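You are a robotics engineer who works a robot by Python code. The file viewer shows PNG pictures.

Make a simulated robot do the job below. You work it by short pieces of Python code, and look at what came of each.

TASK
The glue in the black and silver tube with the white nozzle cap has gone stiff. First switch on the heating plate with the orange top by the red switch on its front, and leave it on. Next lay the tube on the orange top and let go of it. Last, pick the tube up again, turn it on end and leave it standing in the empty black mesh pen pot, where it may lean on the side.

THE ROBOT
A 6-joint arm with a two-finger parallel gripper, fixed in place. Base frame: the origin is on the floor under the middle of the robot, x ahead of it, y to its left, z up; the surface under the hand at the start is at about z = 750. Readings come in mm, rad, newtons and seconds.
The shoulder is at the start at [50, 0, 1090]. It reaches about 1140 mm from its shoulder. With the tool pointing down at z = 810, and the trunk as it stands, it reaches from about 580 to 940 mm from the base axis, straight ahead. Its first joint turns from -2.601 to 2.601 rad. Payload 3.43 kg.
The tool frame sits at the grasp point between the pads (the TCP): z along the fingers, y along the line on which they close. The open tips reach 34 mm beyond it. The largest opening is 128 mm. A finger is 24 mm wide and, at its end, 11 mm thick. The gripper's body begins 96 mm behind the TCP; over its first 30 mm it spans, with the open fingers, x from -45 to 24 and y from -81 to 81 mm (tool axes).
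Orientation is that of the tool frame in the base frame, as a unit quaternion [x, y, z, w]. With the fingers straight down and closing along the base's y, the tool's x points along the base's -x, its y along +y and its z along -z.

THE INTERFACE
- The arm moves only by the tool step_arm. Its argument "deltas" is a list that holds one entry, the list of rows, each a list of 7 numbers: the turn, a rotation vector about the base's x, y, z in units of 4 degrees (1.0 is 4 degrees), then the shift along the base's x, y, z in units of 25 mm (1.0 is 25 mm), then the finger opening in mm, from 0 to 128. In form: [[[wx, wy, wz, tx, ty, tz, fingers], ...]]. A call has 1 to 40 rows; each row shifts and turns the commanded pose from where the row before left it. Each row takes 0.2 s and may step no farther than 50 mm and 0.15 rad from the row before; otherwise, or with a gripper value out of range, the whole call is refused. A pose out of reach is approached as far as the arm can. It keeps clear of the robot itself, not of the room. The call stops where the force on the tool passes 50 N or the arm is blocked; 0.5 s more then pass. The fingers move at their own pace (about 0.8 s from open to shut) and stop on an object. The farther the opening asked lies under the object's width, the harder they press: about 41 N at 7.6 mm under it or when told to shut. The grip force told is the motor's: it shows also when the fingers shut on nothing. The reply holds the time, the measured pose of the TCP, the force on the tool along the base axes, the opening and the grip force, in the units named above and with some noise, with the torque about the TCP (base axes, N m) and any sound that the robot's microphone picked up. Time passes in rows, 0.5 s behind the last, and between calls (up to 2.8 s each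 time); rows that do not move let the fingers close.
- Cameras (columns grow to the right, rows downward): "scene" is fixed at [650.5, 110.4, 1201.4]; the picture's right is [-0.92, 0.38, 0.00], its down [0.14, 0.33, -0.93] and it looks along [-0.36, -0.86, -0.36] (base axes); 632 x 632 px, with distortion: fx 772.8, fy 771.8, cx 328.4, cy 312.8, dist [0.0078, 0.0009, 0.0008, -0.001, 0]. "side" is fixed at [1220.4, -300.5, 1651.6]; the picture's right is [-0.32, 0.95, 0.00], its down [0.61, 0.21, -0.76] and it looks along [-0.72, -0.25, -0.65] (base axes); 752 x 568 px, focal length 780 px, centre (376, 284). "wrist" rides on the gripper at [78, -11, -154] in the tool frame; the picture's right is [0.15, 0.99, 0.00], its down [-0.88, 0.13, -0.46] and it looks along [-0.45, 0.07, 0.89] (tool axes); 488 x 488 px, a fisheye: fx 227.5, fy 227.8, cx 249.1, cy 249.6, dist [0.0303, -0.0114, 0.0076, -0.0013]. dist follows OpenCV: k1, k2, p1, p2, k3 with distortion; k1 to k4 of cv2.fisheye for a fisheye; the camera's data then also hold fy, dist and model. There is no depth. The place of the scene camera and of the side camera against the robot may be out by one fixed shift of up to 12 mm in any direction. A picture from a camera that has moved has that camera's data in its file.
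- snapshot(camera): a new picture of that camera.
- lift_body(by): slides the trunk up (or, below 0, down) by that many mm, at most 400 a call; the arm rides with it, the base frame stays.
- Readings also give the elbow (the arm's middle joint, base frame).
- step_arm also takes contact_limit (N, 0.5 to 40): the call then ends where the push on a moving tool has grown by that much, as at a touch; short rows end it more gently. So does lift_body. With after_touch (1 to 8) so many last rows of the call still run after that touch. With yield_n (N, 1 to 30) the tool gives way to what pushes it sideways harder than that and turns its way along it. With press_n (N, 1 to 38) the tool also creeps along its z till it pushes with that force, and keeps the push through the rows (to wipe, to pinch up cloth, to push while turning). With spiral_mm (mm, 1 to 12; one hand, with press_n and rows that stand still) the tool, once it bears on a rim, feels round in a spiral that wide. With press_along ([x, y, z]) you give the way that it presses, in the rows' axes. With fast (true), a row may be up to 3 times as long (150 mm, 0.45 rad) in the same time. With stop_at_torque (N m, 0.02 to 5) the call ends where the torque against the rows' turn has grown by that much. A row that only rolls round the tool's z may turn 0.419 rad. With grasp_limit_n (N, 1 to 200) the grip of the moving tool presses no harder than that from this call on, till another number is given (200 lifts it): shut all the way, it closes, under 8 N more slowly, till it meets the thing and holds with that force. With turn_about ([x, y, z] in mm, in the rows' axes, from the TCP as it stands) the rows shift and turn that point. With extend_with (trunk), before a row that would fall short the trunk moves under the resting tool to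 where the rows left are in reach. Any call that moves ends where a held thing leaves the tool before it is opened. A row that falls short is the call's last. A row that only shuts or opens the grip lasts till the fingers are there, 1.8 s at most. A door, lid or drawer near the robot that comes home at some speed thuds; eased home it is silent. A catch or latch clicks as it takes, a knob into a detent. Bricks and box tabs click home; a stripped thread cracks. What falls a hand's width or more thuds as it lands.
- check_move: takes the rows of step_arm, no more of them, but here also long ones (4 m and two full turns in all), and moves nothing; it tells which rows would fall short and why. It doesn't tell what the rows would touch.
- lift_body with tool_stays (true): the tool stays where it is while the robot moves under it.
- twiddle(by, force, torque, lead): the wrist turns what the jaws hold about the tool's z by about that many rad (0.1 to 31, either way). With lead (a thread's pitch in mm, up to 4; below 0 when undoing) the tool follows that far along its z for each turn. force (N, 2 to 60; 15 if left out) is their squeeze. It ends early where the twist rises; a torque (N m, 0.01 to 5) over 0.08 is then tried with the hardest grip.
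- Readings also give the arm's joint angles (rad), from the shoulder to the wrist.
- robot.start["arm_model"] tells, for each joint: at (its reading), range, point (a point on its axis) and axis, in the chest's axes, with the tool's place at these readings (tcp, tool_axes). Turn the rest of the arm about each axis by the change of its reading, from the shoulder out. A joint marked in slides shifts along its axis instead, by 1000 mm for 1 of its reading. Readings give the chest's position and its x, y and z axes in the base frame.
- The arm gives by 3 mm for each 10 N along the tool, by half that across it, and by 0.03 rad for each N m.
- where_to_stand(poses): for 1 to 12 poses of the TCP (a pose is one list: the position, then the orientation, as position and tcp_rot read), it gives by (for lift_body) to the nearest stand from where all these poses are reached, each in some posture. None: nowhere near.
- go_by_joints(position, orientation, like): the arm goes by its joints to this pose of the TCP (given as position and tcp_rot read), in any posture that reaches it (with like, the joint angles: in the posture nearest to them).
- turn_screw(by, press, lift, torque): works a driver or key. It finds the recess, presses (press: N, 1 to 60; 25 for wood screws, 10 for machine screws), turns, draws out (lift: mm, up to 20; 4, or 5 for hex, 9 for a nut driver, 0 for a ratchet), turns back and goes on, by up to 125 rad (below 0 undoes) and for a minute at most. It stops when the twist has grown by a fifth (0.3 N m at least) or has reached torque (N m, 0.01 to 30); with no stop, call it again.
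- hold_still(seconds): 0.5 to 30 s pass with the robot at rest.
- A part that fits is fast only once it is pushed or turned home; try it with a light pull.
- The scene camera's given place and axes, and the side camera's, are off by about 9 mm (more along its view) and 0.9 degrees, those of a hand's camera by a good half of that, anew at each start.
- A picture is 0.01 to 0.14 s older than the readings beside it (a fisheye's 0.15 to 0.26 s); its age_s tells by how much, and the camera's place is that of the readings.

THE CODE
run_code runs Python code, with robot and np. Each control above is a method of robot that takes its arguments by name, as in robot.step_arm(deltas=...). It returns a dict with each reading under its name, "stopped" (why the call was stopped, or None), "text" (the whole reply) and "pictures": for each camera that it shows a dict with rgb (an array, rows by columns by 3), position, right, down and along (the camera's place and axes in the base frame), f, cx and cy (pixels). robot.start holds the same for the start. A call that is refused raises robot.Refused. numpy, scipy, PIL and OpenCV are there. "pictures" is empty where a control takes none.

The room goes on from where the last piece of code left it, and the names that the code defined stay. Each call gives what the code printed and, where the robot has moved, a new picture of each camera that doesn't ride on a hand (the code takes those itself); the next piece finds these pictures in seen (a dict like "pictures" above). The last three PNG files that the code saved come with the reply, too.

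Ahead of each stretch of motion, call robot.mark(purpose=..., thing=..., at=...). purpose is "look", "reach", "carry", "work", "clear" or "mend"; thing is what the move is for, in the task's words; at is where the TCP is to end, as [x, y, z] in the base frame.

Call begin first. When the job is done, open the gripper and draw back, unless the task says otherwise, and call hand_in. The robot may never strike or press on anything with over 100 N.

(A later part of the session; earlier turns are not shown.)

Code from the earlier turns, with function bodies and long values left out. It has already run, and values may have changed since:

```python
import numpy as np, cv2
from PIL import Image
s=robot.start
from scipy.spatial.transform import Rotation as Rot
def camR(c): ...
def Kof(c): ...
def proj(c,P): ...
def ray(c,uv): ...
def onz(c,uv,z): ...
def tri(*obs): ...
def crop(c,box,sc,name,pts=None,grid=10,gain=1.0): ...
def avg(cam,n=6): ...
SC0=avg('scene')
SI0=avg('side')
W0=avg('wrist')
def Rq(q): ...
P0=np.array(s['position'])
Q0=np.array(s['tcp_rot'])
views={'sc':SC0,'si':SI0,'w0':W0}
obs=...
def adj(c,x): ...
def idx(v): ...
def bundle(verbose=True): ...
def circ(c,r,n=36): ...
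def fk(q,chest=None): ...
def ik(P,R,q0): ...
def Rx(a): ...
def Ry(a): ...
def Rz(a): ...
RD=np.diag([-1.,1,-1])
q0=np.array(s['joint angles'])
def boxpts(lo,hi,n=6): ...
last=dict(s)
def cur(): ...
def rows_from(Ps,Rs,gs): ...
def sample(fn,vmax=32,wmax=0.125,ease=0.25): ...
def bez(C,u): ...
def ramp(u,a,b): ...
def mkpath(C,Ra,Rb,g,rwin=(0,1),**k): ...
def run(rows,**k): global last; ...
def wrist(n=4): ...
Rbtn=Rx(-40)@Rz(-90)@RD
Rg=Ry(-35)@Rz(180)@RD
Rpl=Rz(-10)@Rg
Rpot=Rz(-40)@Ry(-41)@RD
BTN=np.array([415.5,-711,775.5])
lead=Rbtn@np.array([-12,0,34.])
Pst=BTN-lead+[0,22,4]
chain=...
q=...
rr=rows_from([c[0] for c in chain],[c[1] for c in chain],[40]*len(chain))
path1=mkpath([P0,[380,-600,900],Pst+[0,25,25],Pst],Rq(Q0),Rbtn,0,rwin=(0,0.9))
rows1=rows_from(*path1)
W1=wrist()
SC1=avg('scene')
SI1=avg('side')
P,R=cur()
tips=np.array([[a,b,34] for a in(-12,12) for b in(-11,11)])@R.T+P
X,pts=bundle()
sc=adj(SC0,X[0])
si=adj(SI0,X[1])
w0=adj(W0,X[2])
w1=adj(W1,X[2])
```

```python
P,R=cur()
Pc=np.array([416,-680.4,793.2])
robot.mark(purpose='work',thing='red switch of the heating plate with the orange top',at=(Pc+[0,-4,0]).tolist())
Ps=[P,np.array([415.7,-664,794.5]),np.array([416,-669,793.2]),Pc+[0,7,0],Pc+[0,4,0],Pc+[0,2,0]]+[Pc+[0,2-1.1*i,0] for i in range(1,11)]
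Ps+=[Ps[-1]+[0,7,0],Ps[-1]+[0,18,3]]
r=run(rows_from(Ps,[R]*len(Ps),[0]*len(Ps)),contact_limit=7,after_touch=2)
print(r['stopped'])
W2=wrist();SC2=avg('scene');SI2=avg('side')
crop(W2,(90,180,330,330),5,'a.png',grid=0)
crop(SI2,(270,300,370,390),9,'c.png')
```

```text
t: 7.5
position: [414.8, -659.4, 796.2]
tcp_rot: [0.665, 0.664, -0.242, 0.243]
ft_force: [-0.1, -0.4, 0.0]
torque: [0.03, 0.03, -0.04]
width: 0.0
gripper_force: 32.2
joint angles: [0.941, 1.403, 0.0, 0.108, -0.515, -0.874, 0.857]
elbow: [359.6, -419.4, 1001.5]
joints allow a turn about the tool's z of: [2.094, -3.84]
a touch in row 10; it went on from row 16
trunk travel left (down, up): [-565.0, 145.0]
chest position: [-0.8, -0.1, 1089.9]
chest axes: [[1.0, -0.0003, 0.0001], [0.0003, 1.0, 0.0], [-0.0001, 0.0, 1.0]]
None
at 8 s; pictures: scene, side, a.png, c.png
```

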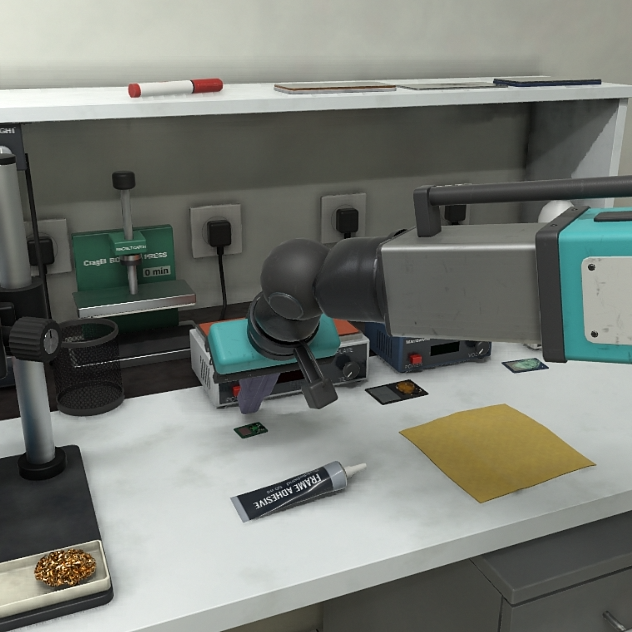

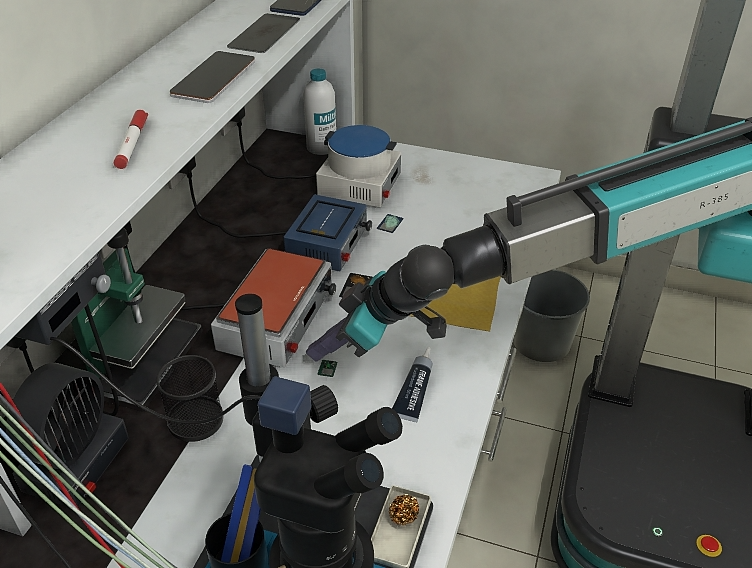

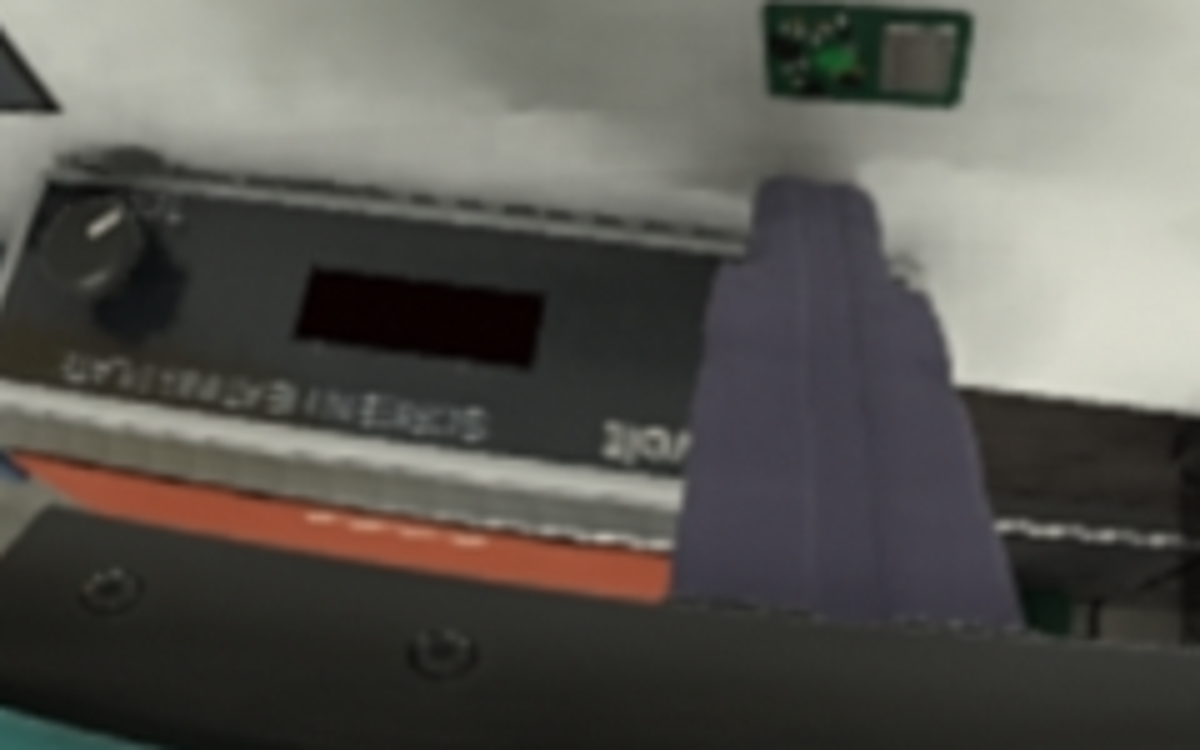

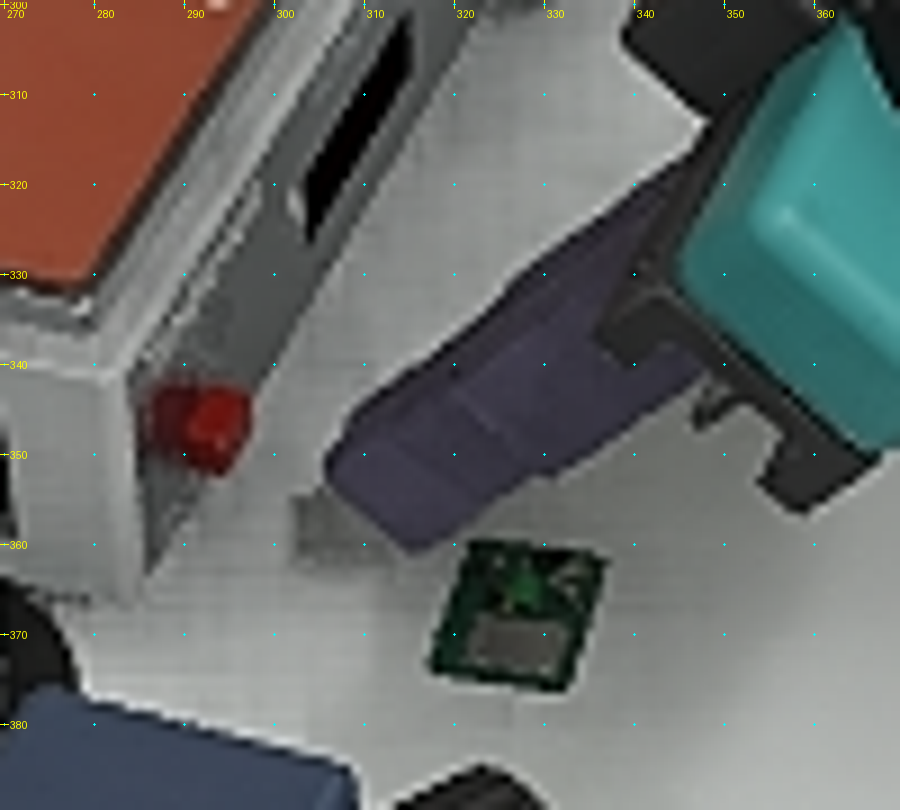

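```python
SC2=avg('scene',10);SI2=avg('side',10)
def pair(A,B,box,k,name):
    x0,y0,x1,y1=box;a=A['rgb'][y0:y1,x0:x1];b=B['rgb'][y0:y1,x0:x1]
    d=np.clip(128+3*(b.astype(int)-a),0,255).astype(np.uint8)
    im=Image.fromarray(np.hstack([a,b,d]));im.resize((im.width*k,im.height*k),Image.BICUBIC).save(name)
pair(SI1,SI2,(270,290,330,370),8,'a.png')
pair(SC1,SC2,(205,360,305,420),5,'b.png')
pair(SI0,SI2,(200,235,345,375),3,'c.png')
print({k:v for k,v in r.items() if k not in('pictures','text')})
```

```text
{'stopped': None, 't': 7.5, 'position': [414.8, -659.4, 796.2], 'tcp_rot': [0.665, 0.664, -0.242, 0.243], 'ft_force': [-0.1, -0.4, 0.0], 'torque': [0.03, 0.03, -0.04], 'width': 0.0, 'gripper_force': 32.2, 'joint angles': [0.941, 1.403, 0.0, 0.108, -0.515, -0.874, 0.857], 'elbow': [359.6, -419.4, 1001.5], "joints allow a turn about the tool's z of": [2.094, -3.84], 'a touch in row 10; it went on from row 16': '', 'trunk travel left (down, up)': [-565.0, 145.0], 'chest position': [-0.8, -0.1, 1089.9], 'chest axes': [[1.0, -0.0003, 0.0001], [0.0003, 1.0, 0.0], [-0.0001, 0.0, 1.0]]}
at 8 s; pictures: a.png, b.png, c.png
```

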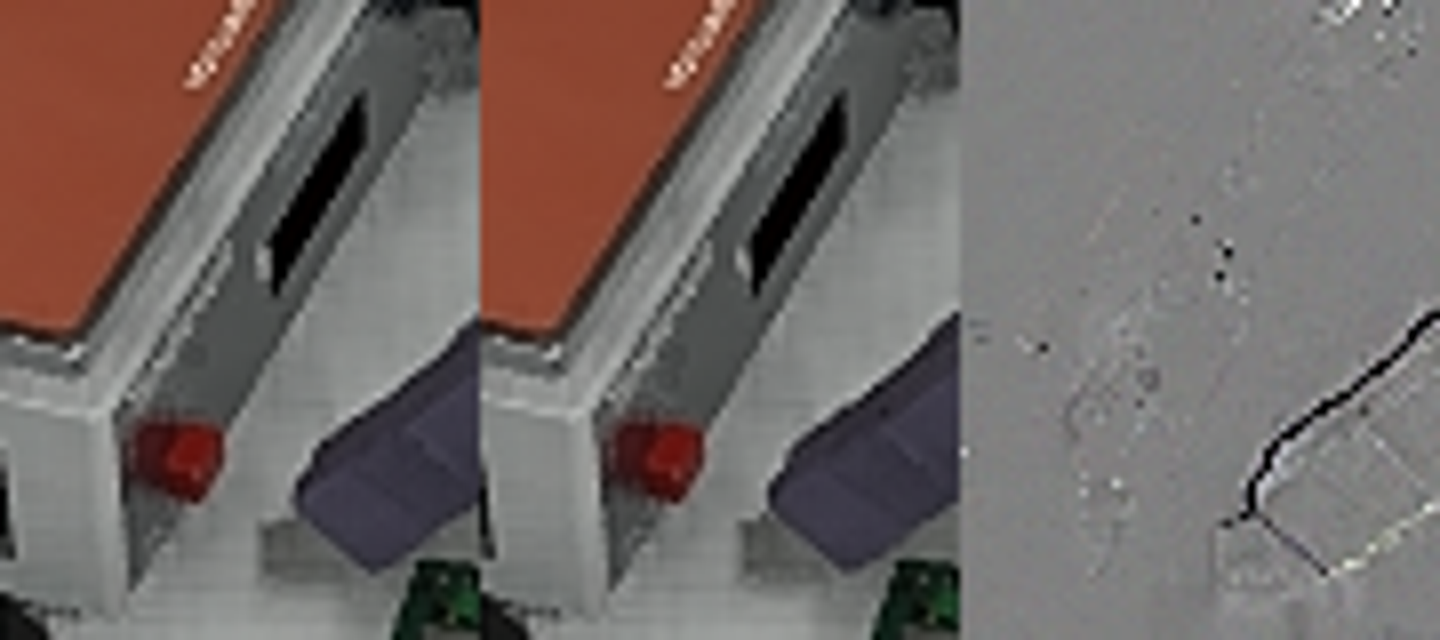

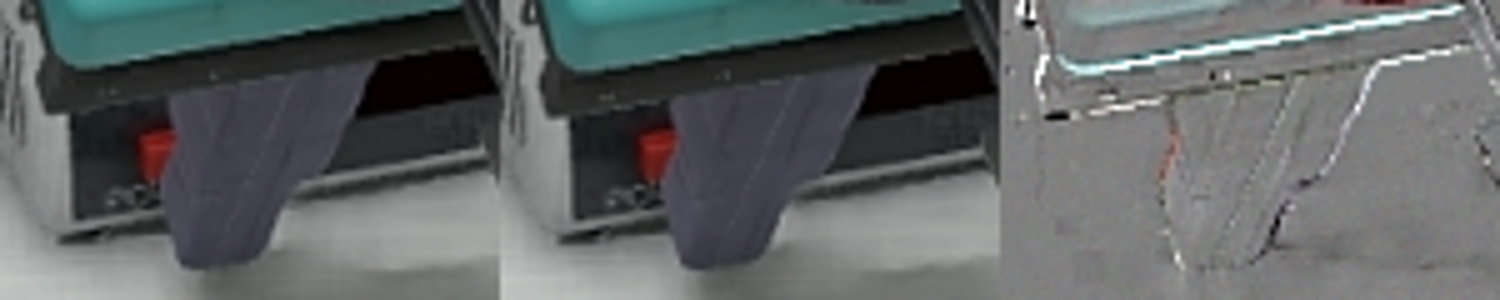

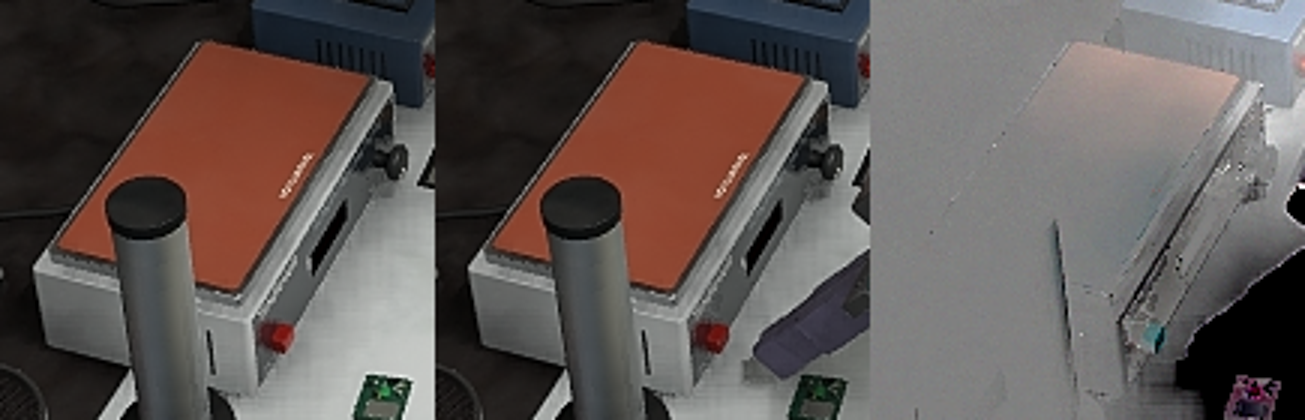

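```python
W2=wrist(16); SI2=avg('side',16)
def big(c,box,k,gain=1.6):
    rgb=(255*(c['rgb']/255.)**(1/gain)).astype(np.uint8)
    return np.array(Image.fromarray(rgb).crop(box).resize(((box[2]-box[0])*k,(box[3]-box[1])*k),Image.LANCZOS))
Image.fromarray(np.vstack([np.hstack([big(W2,(38,205,70,237),15),big(W0,(148,91,180,123),15),big(SC0,(399,343,431,375),15)]),
 np.hstack([big(SI2,(276,331,308,363),15),big(SI2,(329,241,361,273),15),big(SI2,(369,178,401,210),15)])])).save('a.png')
B=boxpts([409,-717.5,768],[423,-710,778],2)
crop(SI2,(278,333,308,363),25,'b.png',pts=proj(si,B),gain=1.8,grid=0)
crop(SC0,(224,376,254,406),25,'c.png',pts=proj(sc,B),gain=1.8,grid=0)
```

```text
at 8 s; pictures: a.png, b.png, c.png
```

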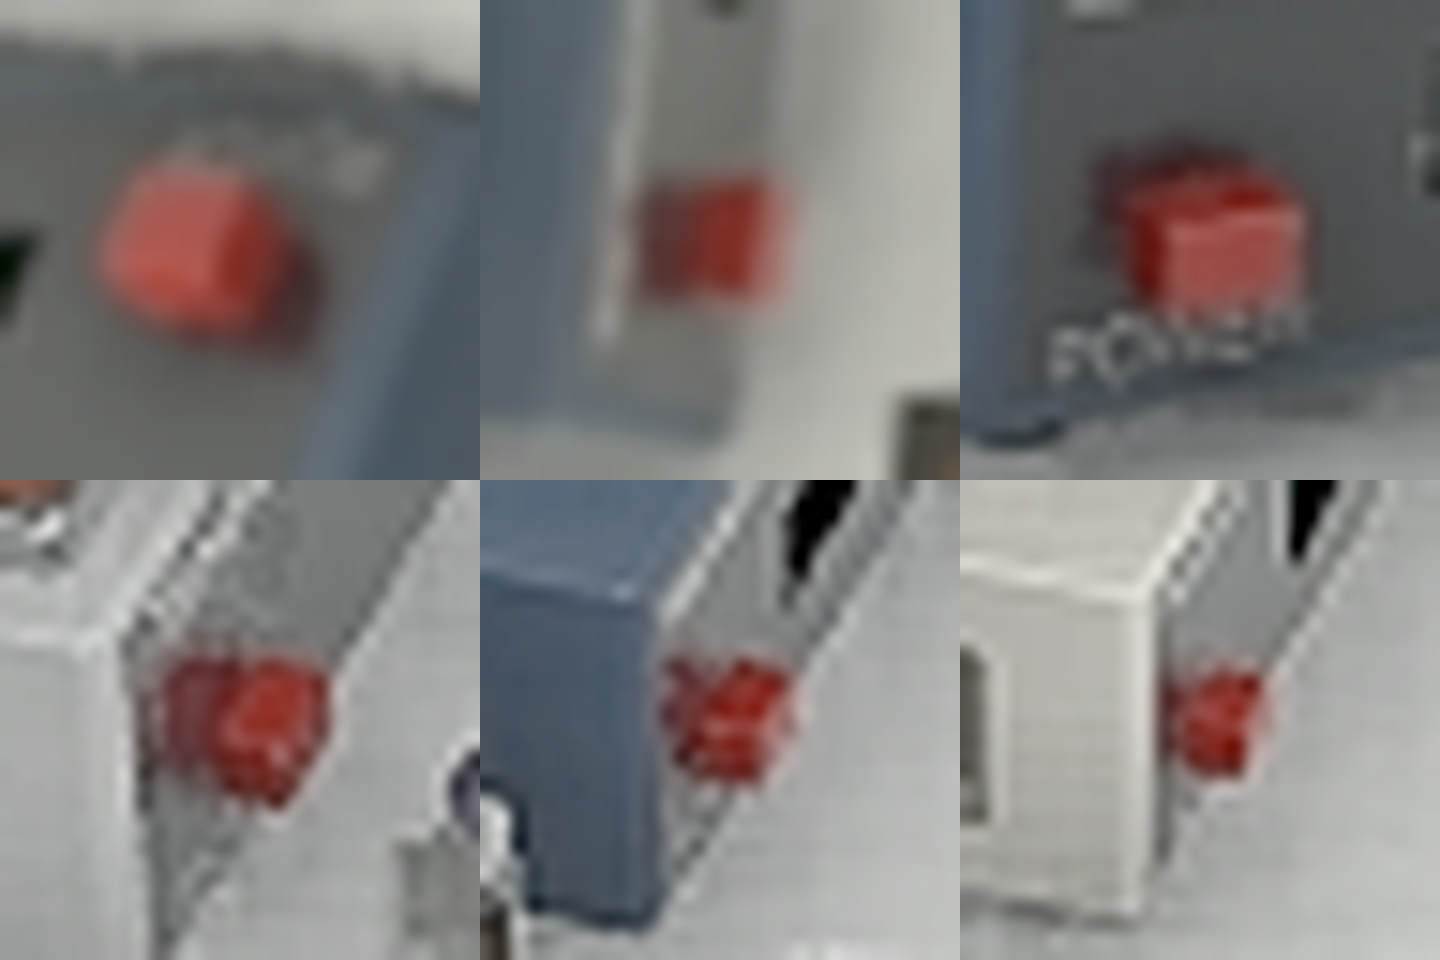

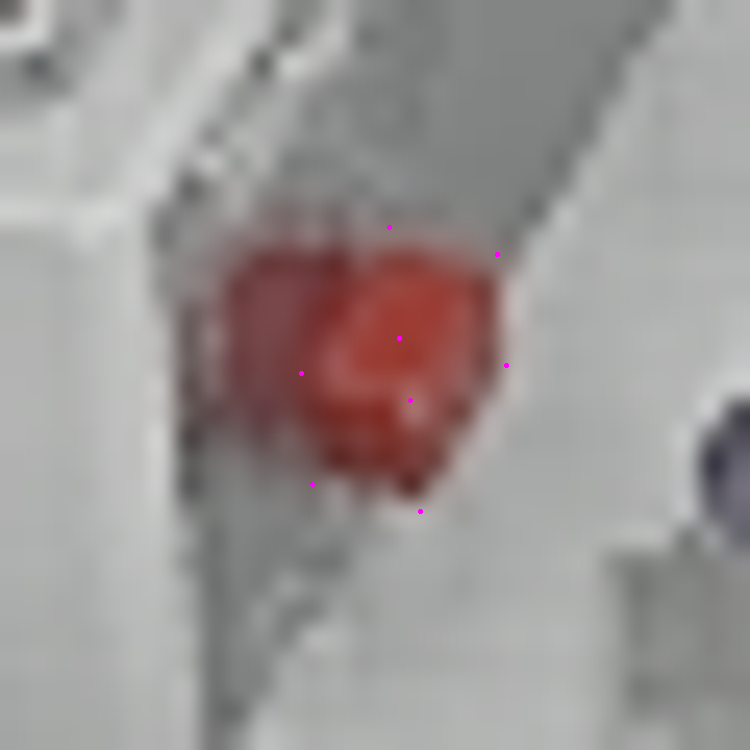

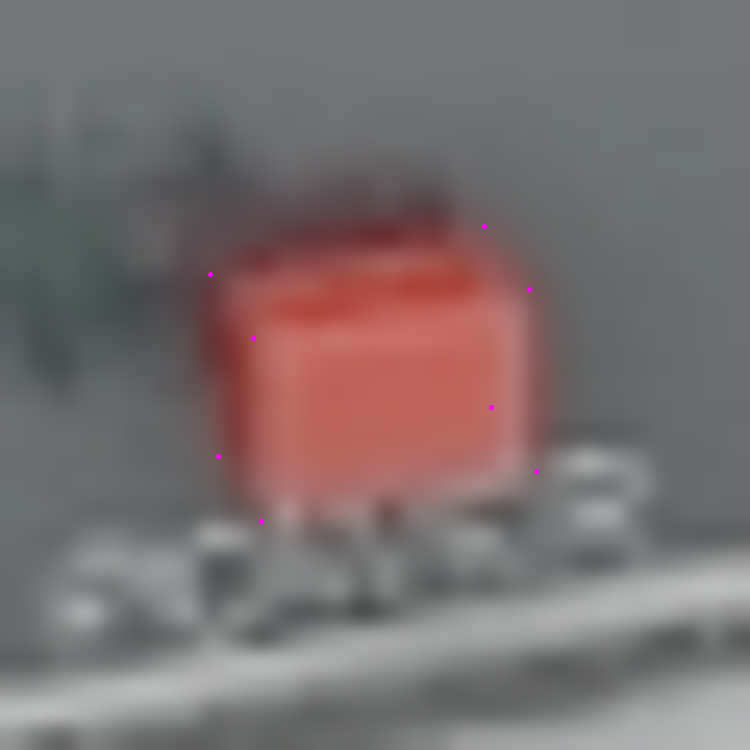

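```python
P,R=cur()
robot.mark(purpose='work',thing='red switch of the heating plate with the orange top',at=[416,-685,792.5])
Ps=[P,np.array([415.5,-664,794]),np.array([416,-669,792.7]),np.array([416,-673,792.5]),np.array([416,-676,792.5])]
Ps+=[np.array([416,-676-1.0*i,792.5]) for i in range(1,15)]
r=run(rows_from(Ps,[R]*len(Ps),[0]*len(Ps)),contact_limit=14)
print(r['stopped'])
W3=wrist();SC3=avg('scene');SI3=avg('side')
crop(W3,(90,180,330,330),5,'a.png',grid=0)
crop(SI3,(270,300,340,380),10,'c.png',pts=proj(si,B),gain=1.5)
```

```text
t: 11.6
position: [417.6, -687.5, 792.4]
tcp_rot: [0.665, 0.665, -0.238, 0.241]
ft_force: [-0.3, 7.2, -0.5]
torque: [0.13, -0.04, -0.01]
width: 0.0
gripper_force: 31.8
joint angles: [0.965, 1.405, 0.0, 0.134, -0.494, -0.869, 0.826]
elbow: [361.1, -448.9, 999.7]
joints allow a turn about the tool's z of: [2.094, -3.84]
trunk travel left (down, up): [-565.0, 145.0]
chest position: [-0.7, 0.3, 1089.9]
chest axes: [[1.0, -0.0002, 0.0001], [0.0002, 1.0, -0.0004], [-0.0001, 0.0004, 1.0]]
None
at 12 s; pictures: scene, side, a.png, c.png
```

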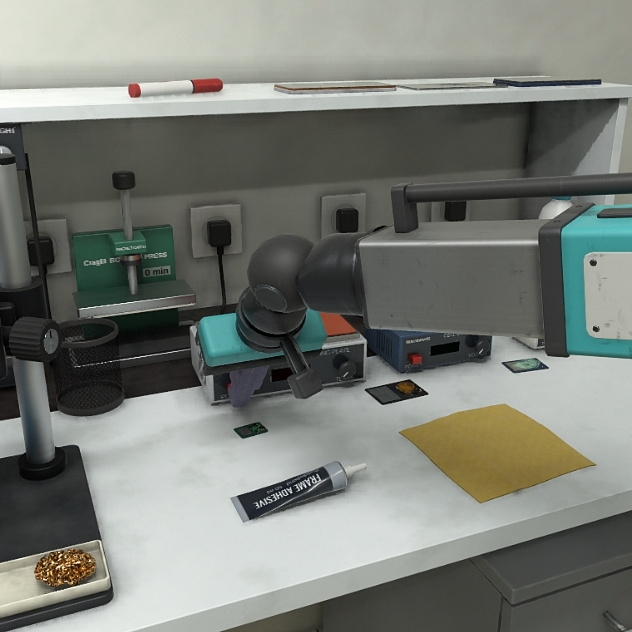

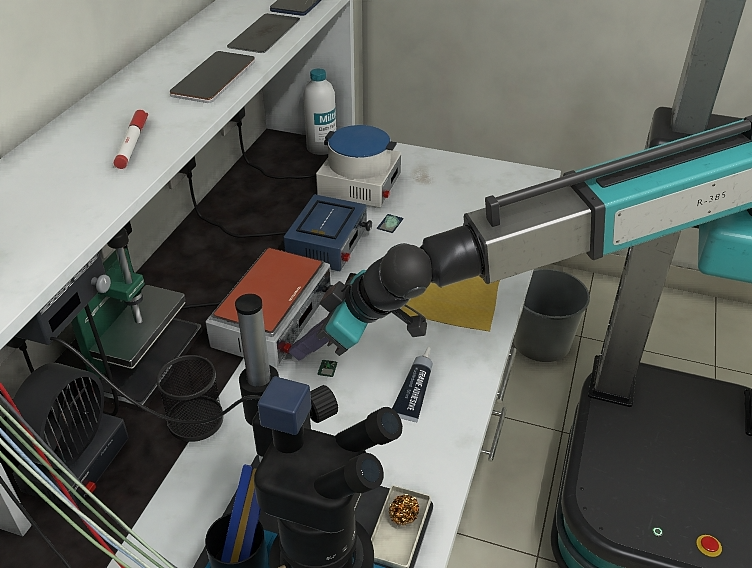

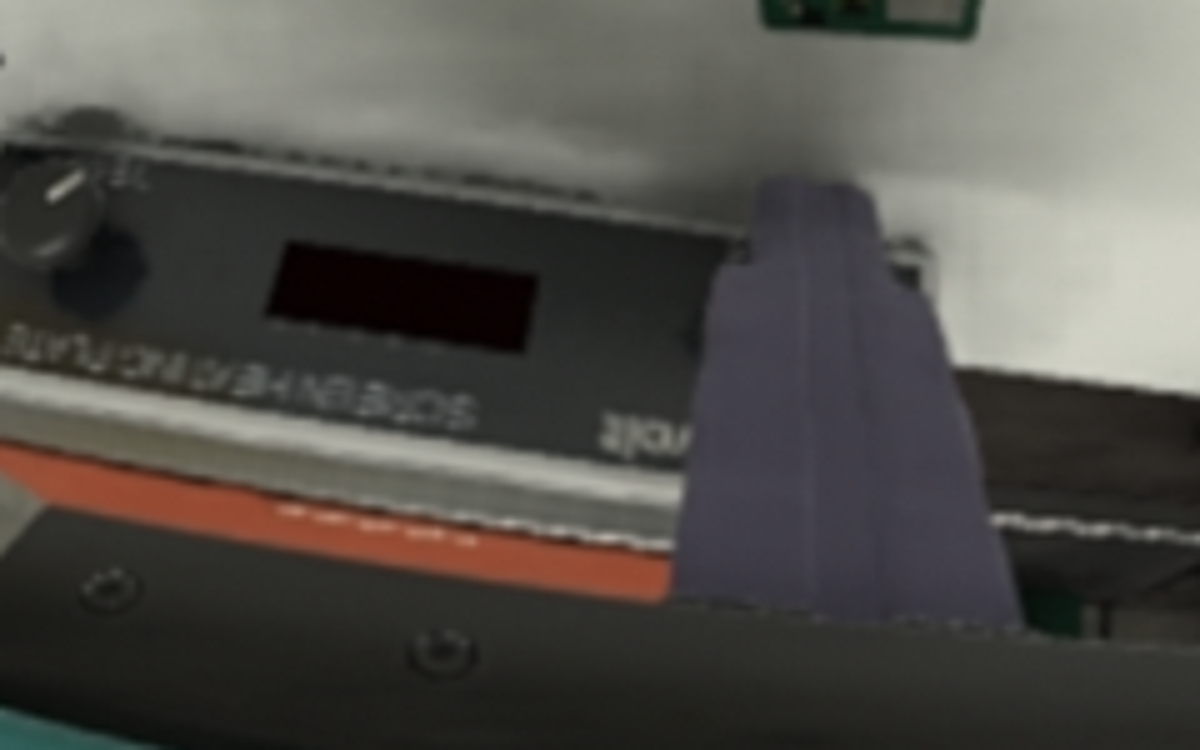

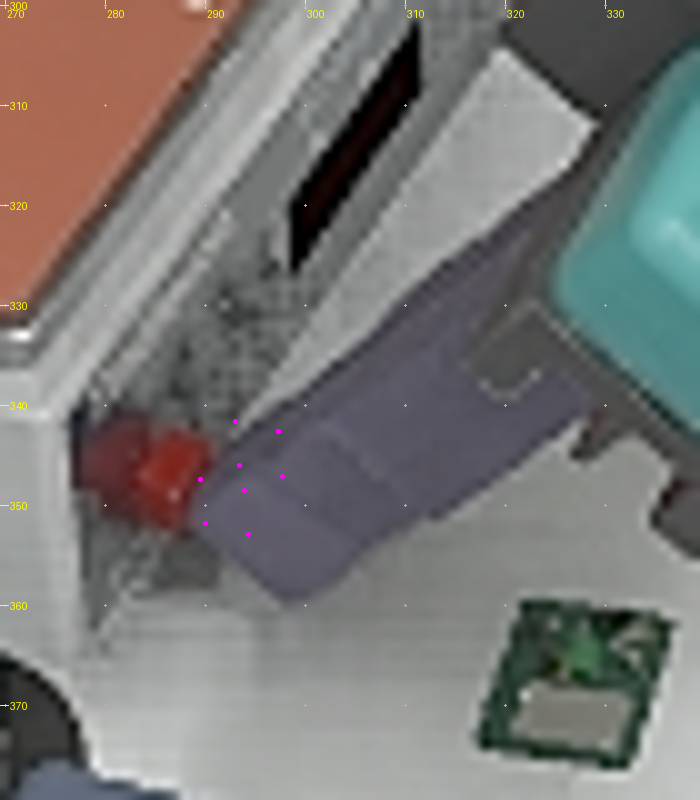

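```python
W3=wrist(12);SC3=avg('scene',12);SI3=avg('side',12)
Image.fromarray(np.vstack([np.hstack([big(SI2,(276,331,308,363),20),big(SI3,(269,331,301,363),20)]),
 np.hstack([big(SC0,(214,373,246,405),20),big(SC3,(209,370,241,402),20)])])).save('a.png')
crop(SI3,(195,235,345,375),8,'b.png')
crop(W3,(130,190,330,310),7,'c.png',grid=0,gain=2)
```

```text
at 12 s; pictures: a.png, b.png, c.png
```

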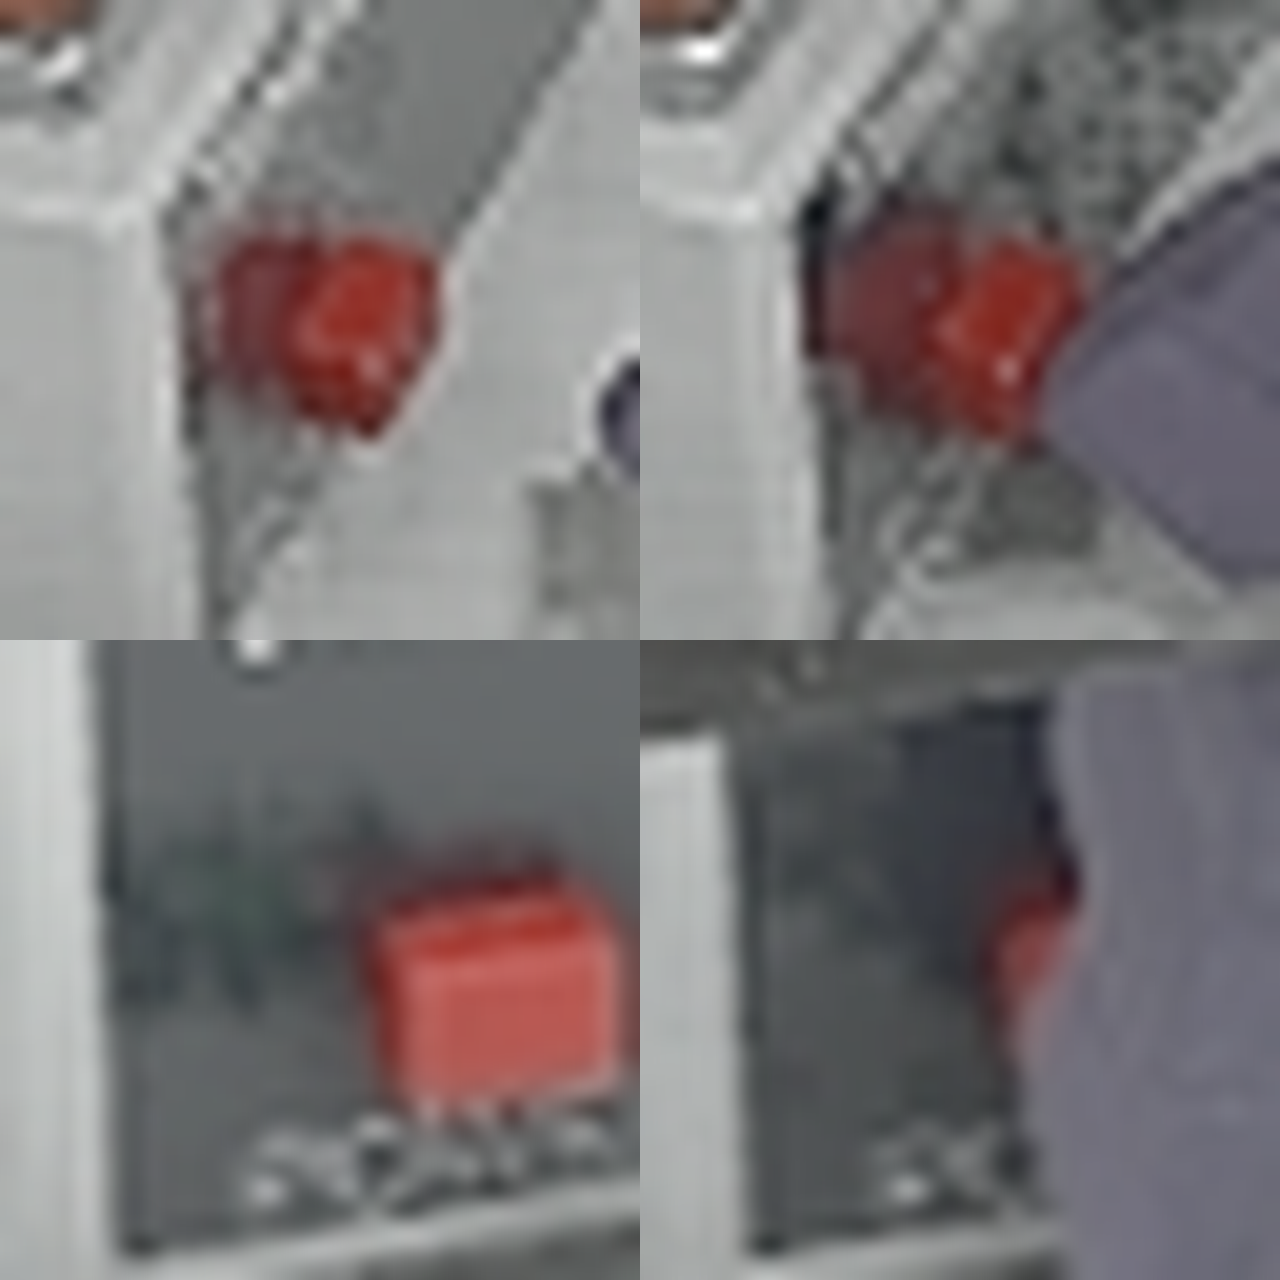

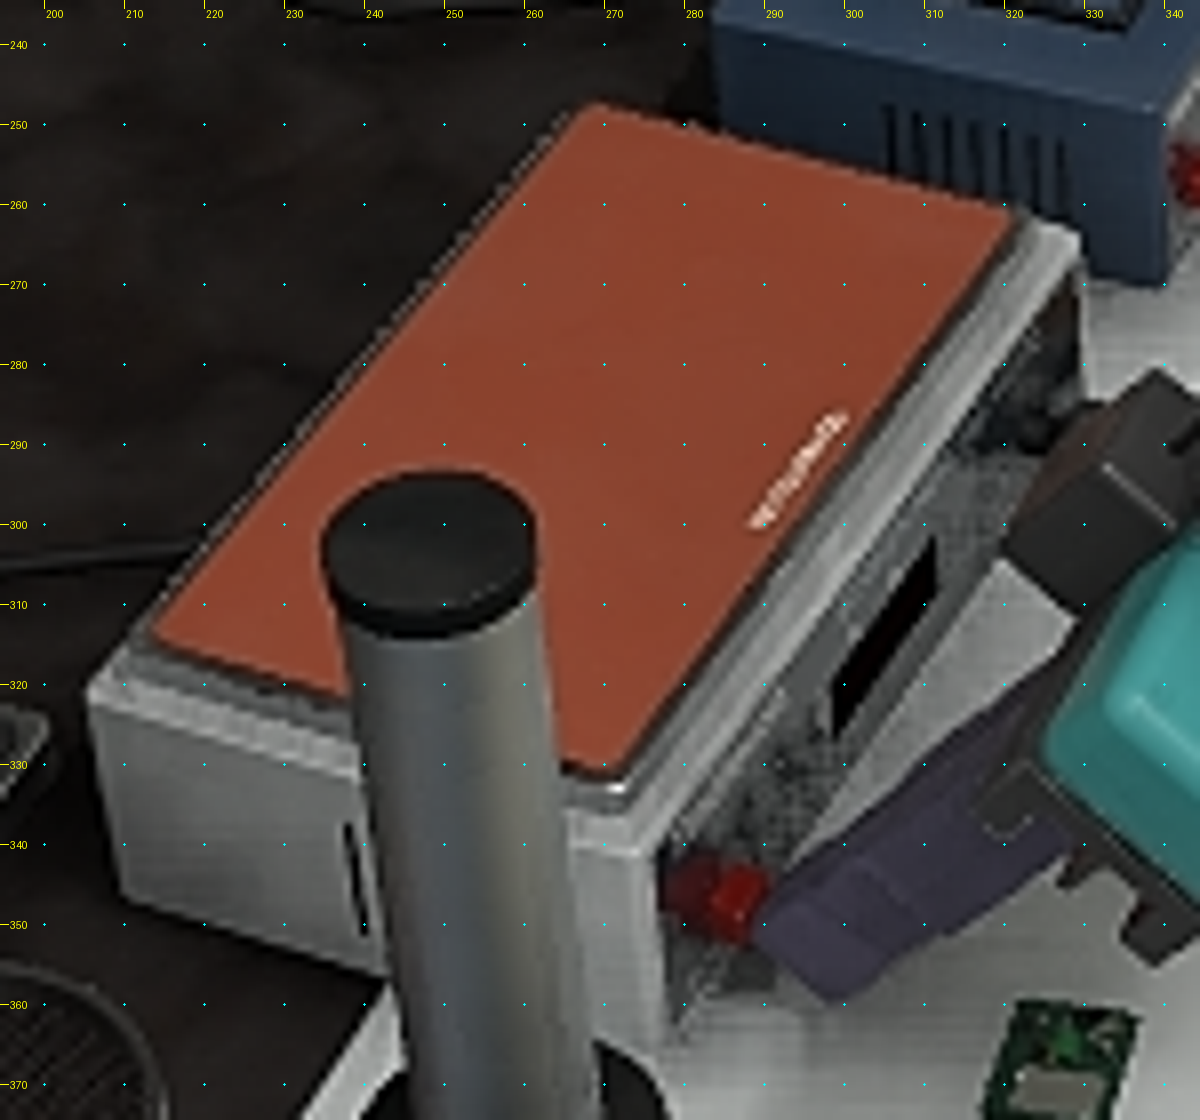

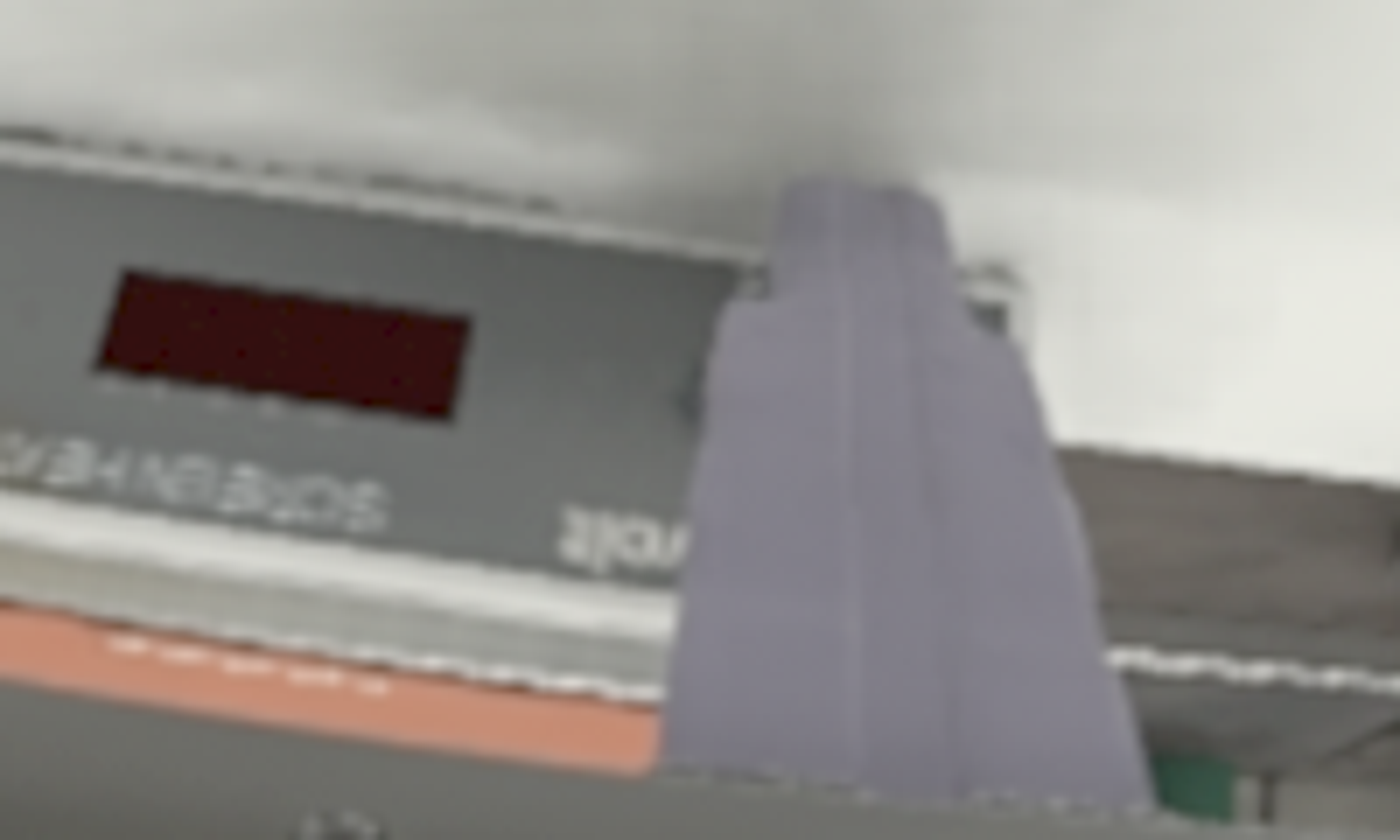

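```python
for n,uv in dict(o1=(212.7,313.7),o2=(268.3,247),o3=(321.7,261.2),o4=(271.5,331.3)).items(): print(n,onz(si,uv,820),onz(si,obs[n]['si'],820))
P,R=cur()
robot.mark(purpose='work',thing='red switch of the heating plate with the orange top',at=(P+[0,0,4]).tolist())
Ps=[P+[0,-0.1*i,0.9*i] for i in range(6)]
r=run(rows_from(Ps,[R]*len(Ps),[0]*len(Ps)),contact_limit=12)
W4=wrist();SC4=avg('scene');SI4=avg('side')
Image.fromarray(np.vstack([np.hstack([big(SI3,(269,331,301,363),15),big(SI4,(269,331,301,363),15)]),
 np.hstack([big(SC3,(209,370,241,402),15),big(SC4,(209,370,241,402),15)])])).save('a.png')
crop(W4,(130,190,330,310),5,'c.png',grid=0,gain=1.5)
```

```text
o1 [ 430.86 -843.82  820.  ] [ 434.03 -832.77  820.  ]
o2 [ 242.95 -833.85  820.  ] [ 245.77 -833.13  820.  ]
o3 [ 249.77 -729.97  820.  ] [ 246.18 -728.06  820.  ]
o4 [ 437.55 -738.48  820.  ] [ 434.03 -728.22  820.  ]
t: 12.9
position: [417.5, -689.8, 796.5]
tcp_rot: [0.665, 0.665, -0.24, 0.242]
ft_force: [0.8, 3.9, 1.2]
torque: [0.01, 0.0, 0.02]
width: 0.0
gripper_force: 31.6
joint angles: [0.965, 1.414, 0.0, 0.134, -0.492, -0.874, 0.82]
elbow: [362.2, -454.1, 1004.5]
joints allow a turn about the tool's z of: [2.094, -3.84]
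trunk travel left (down, up): [-565.0, 145.0]
chest position: [-0.8, 0.2, 1089.9]
chest axes: [[1.0, -0.0002, 0.0002], [0.0002, 1.0, -0.0003], [-0.0002, 0.0003, 1.0]]
at 13 s; pictures: scene, side, a.png, c.png
```

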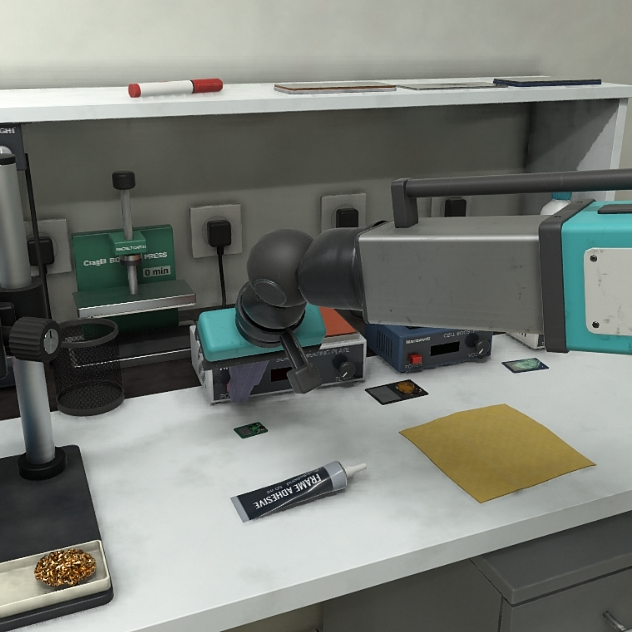

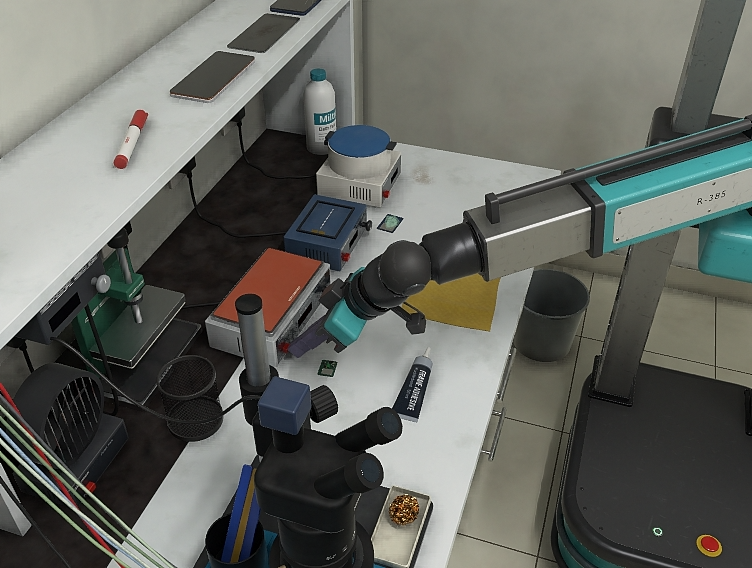

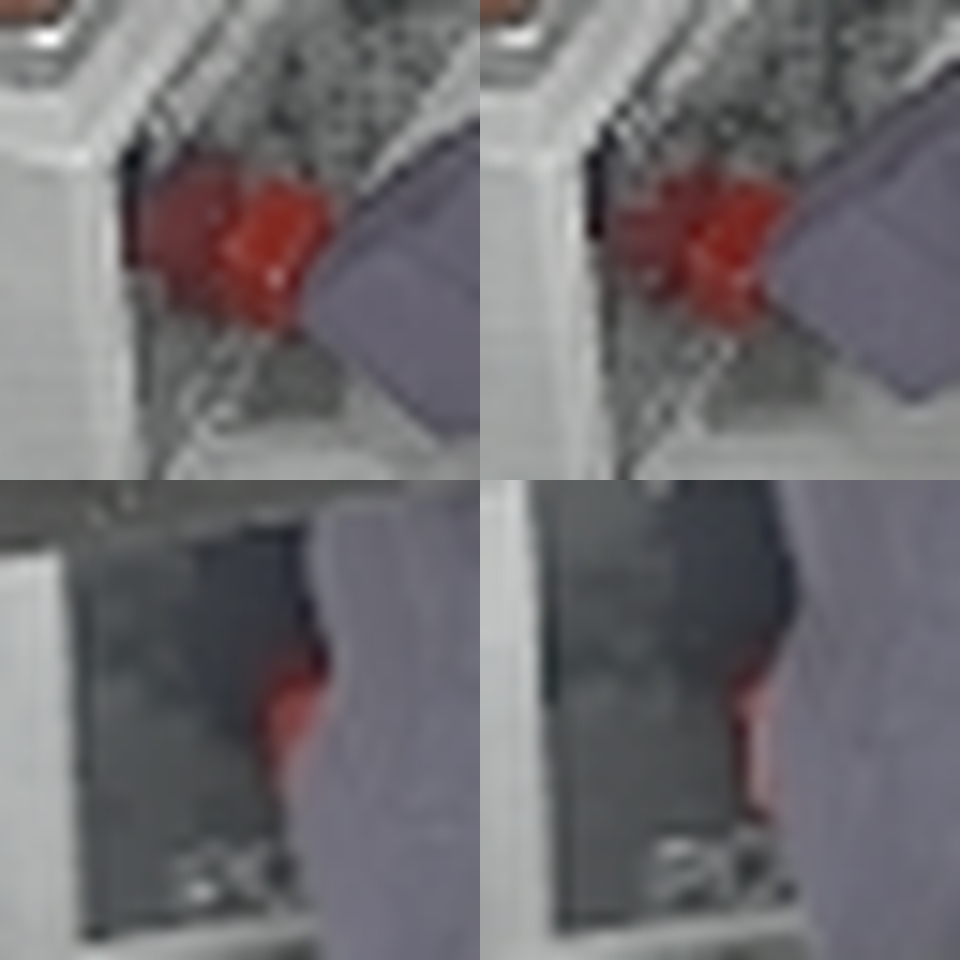

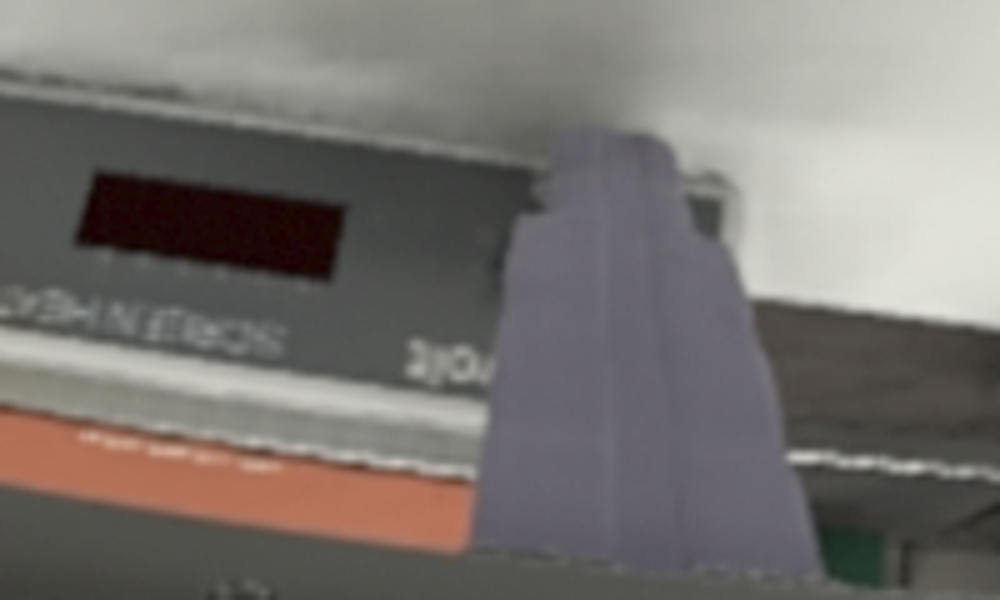

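```python
W5=wrist(8);SC5=avg('scene',10);SI5=avg('side',10)
Image.fromarray(np.vstack([np.hstack([big(SI3,(272,335,296,359),28),big(SI5,(271,335,295,359),28)]),
 np.hstack([big(SC3,(216,374,240,398),28),big(SC5,(216,374,240,398),28)])])).save('a.png')
crop(W5,(60,170,330,320),5,'c.png',grid=0,gain=1.5)
```

```text
at 13 s; pictures: a.png, c.png
```

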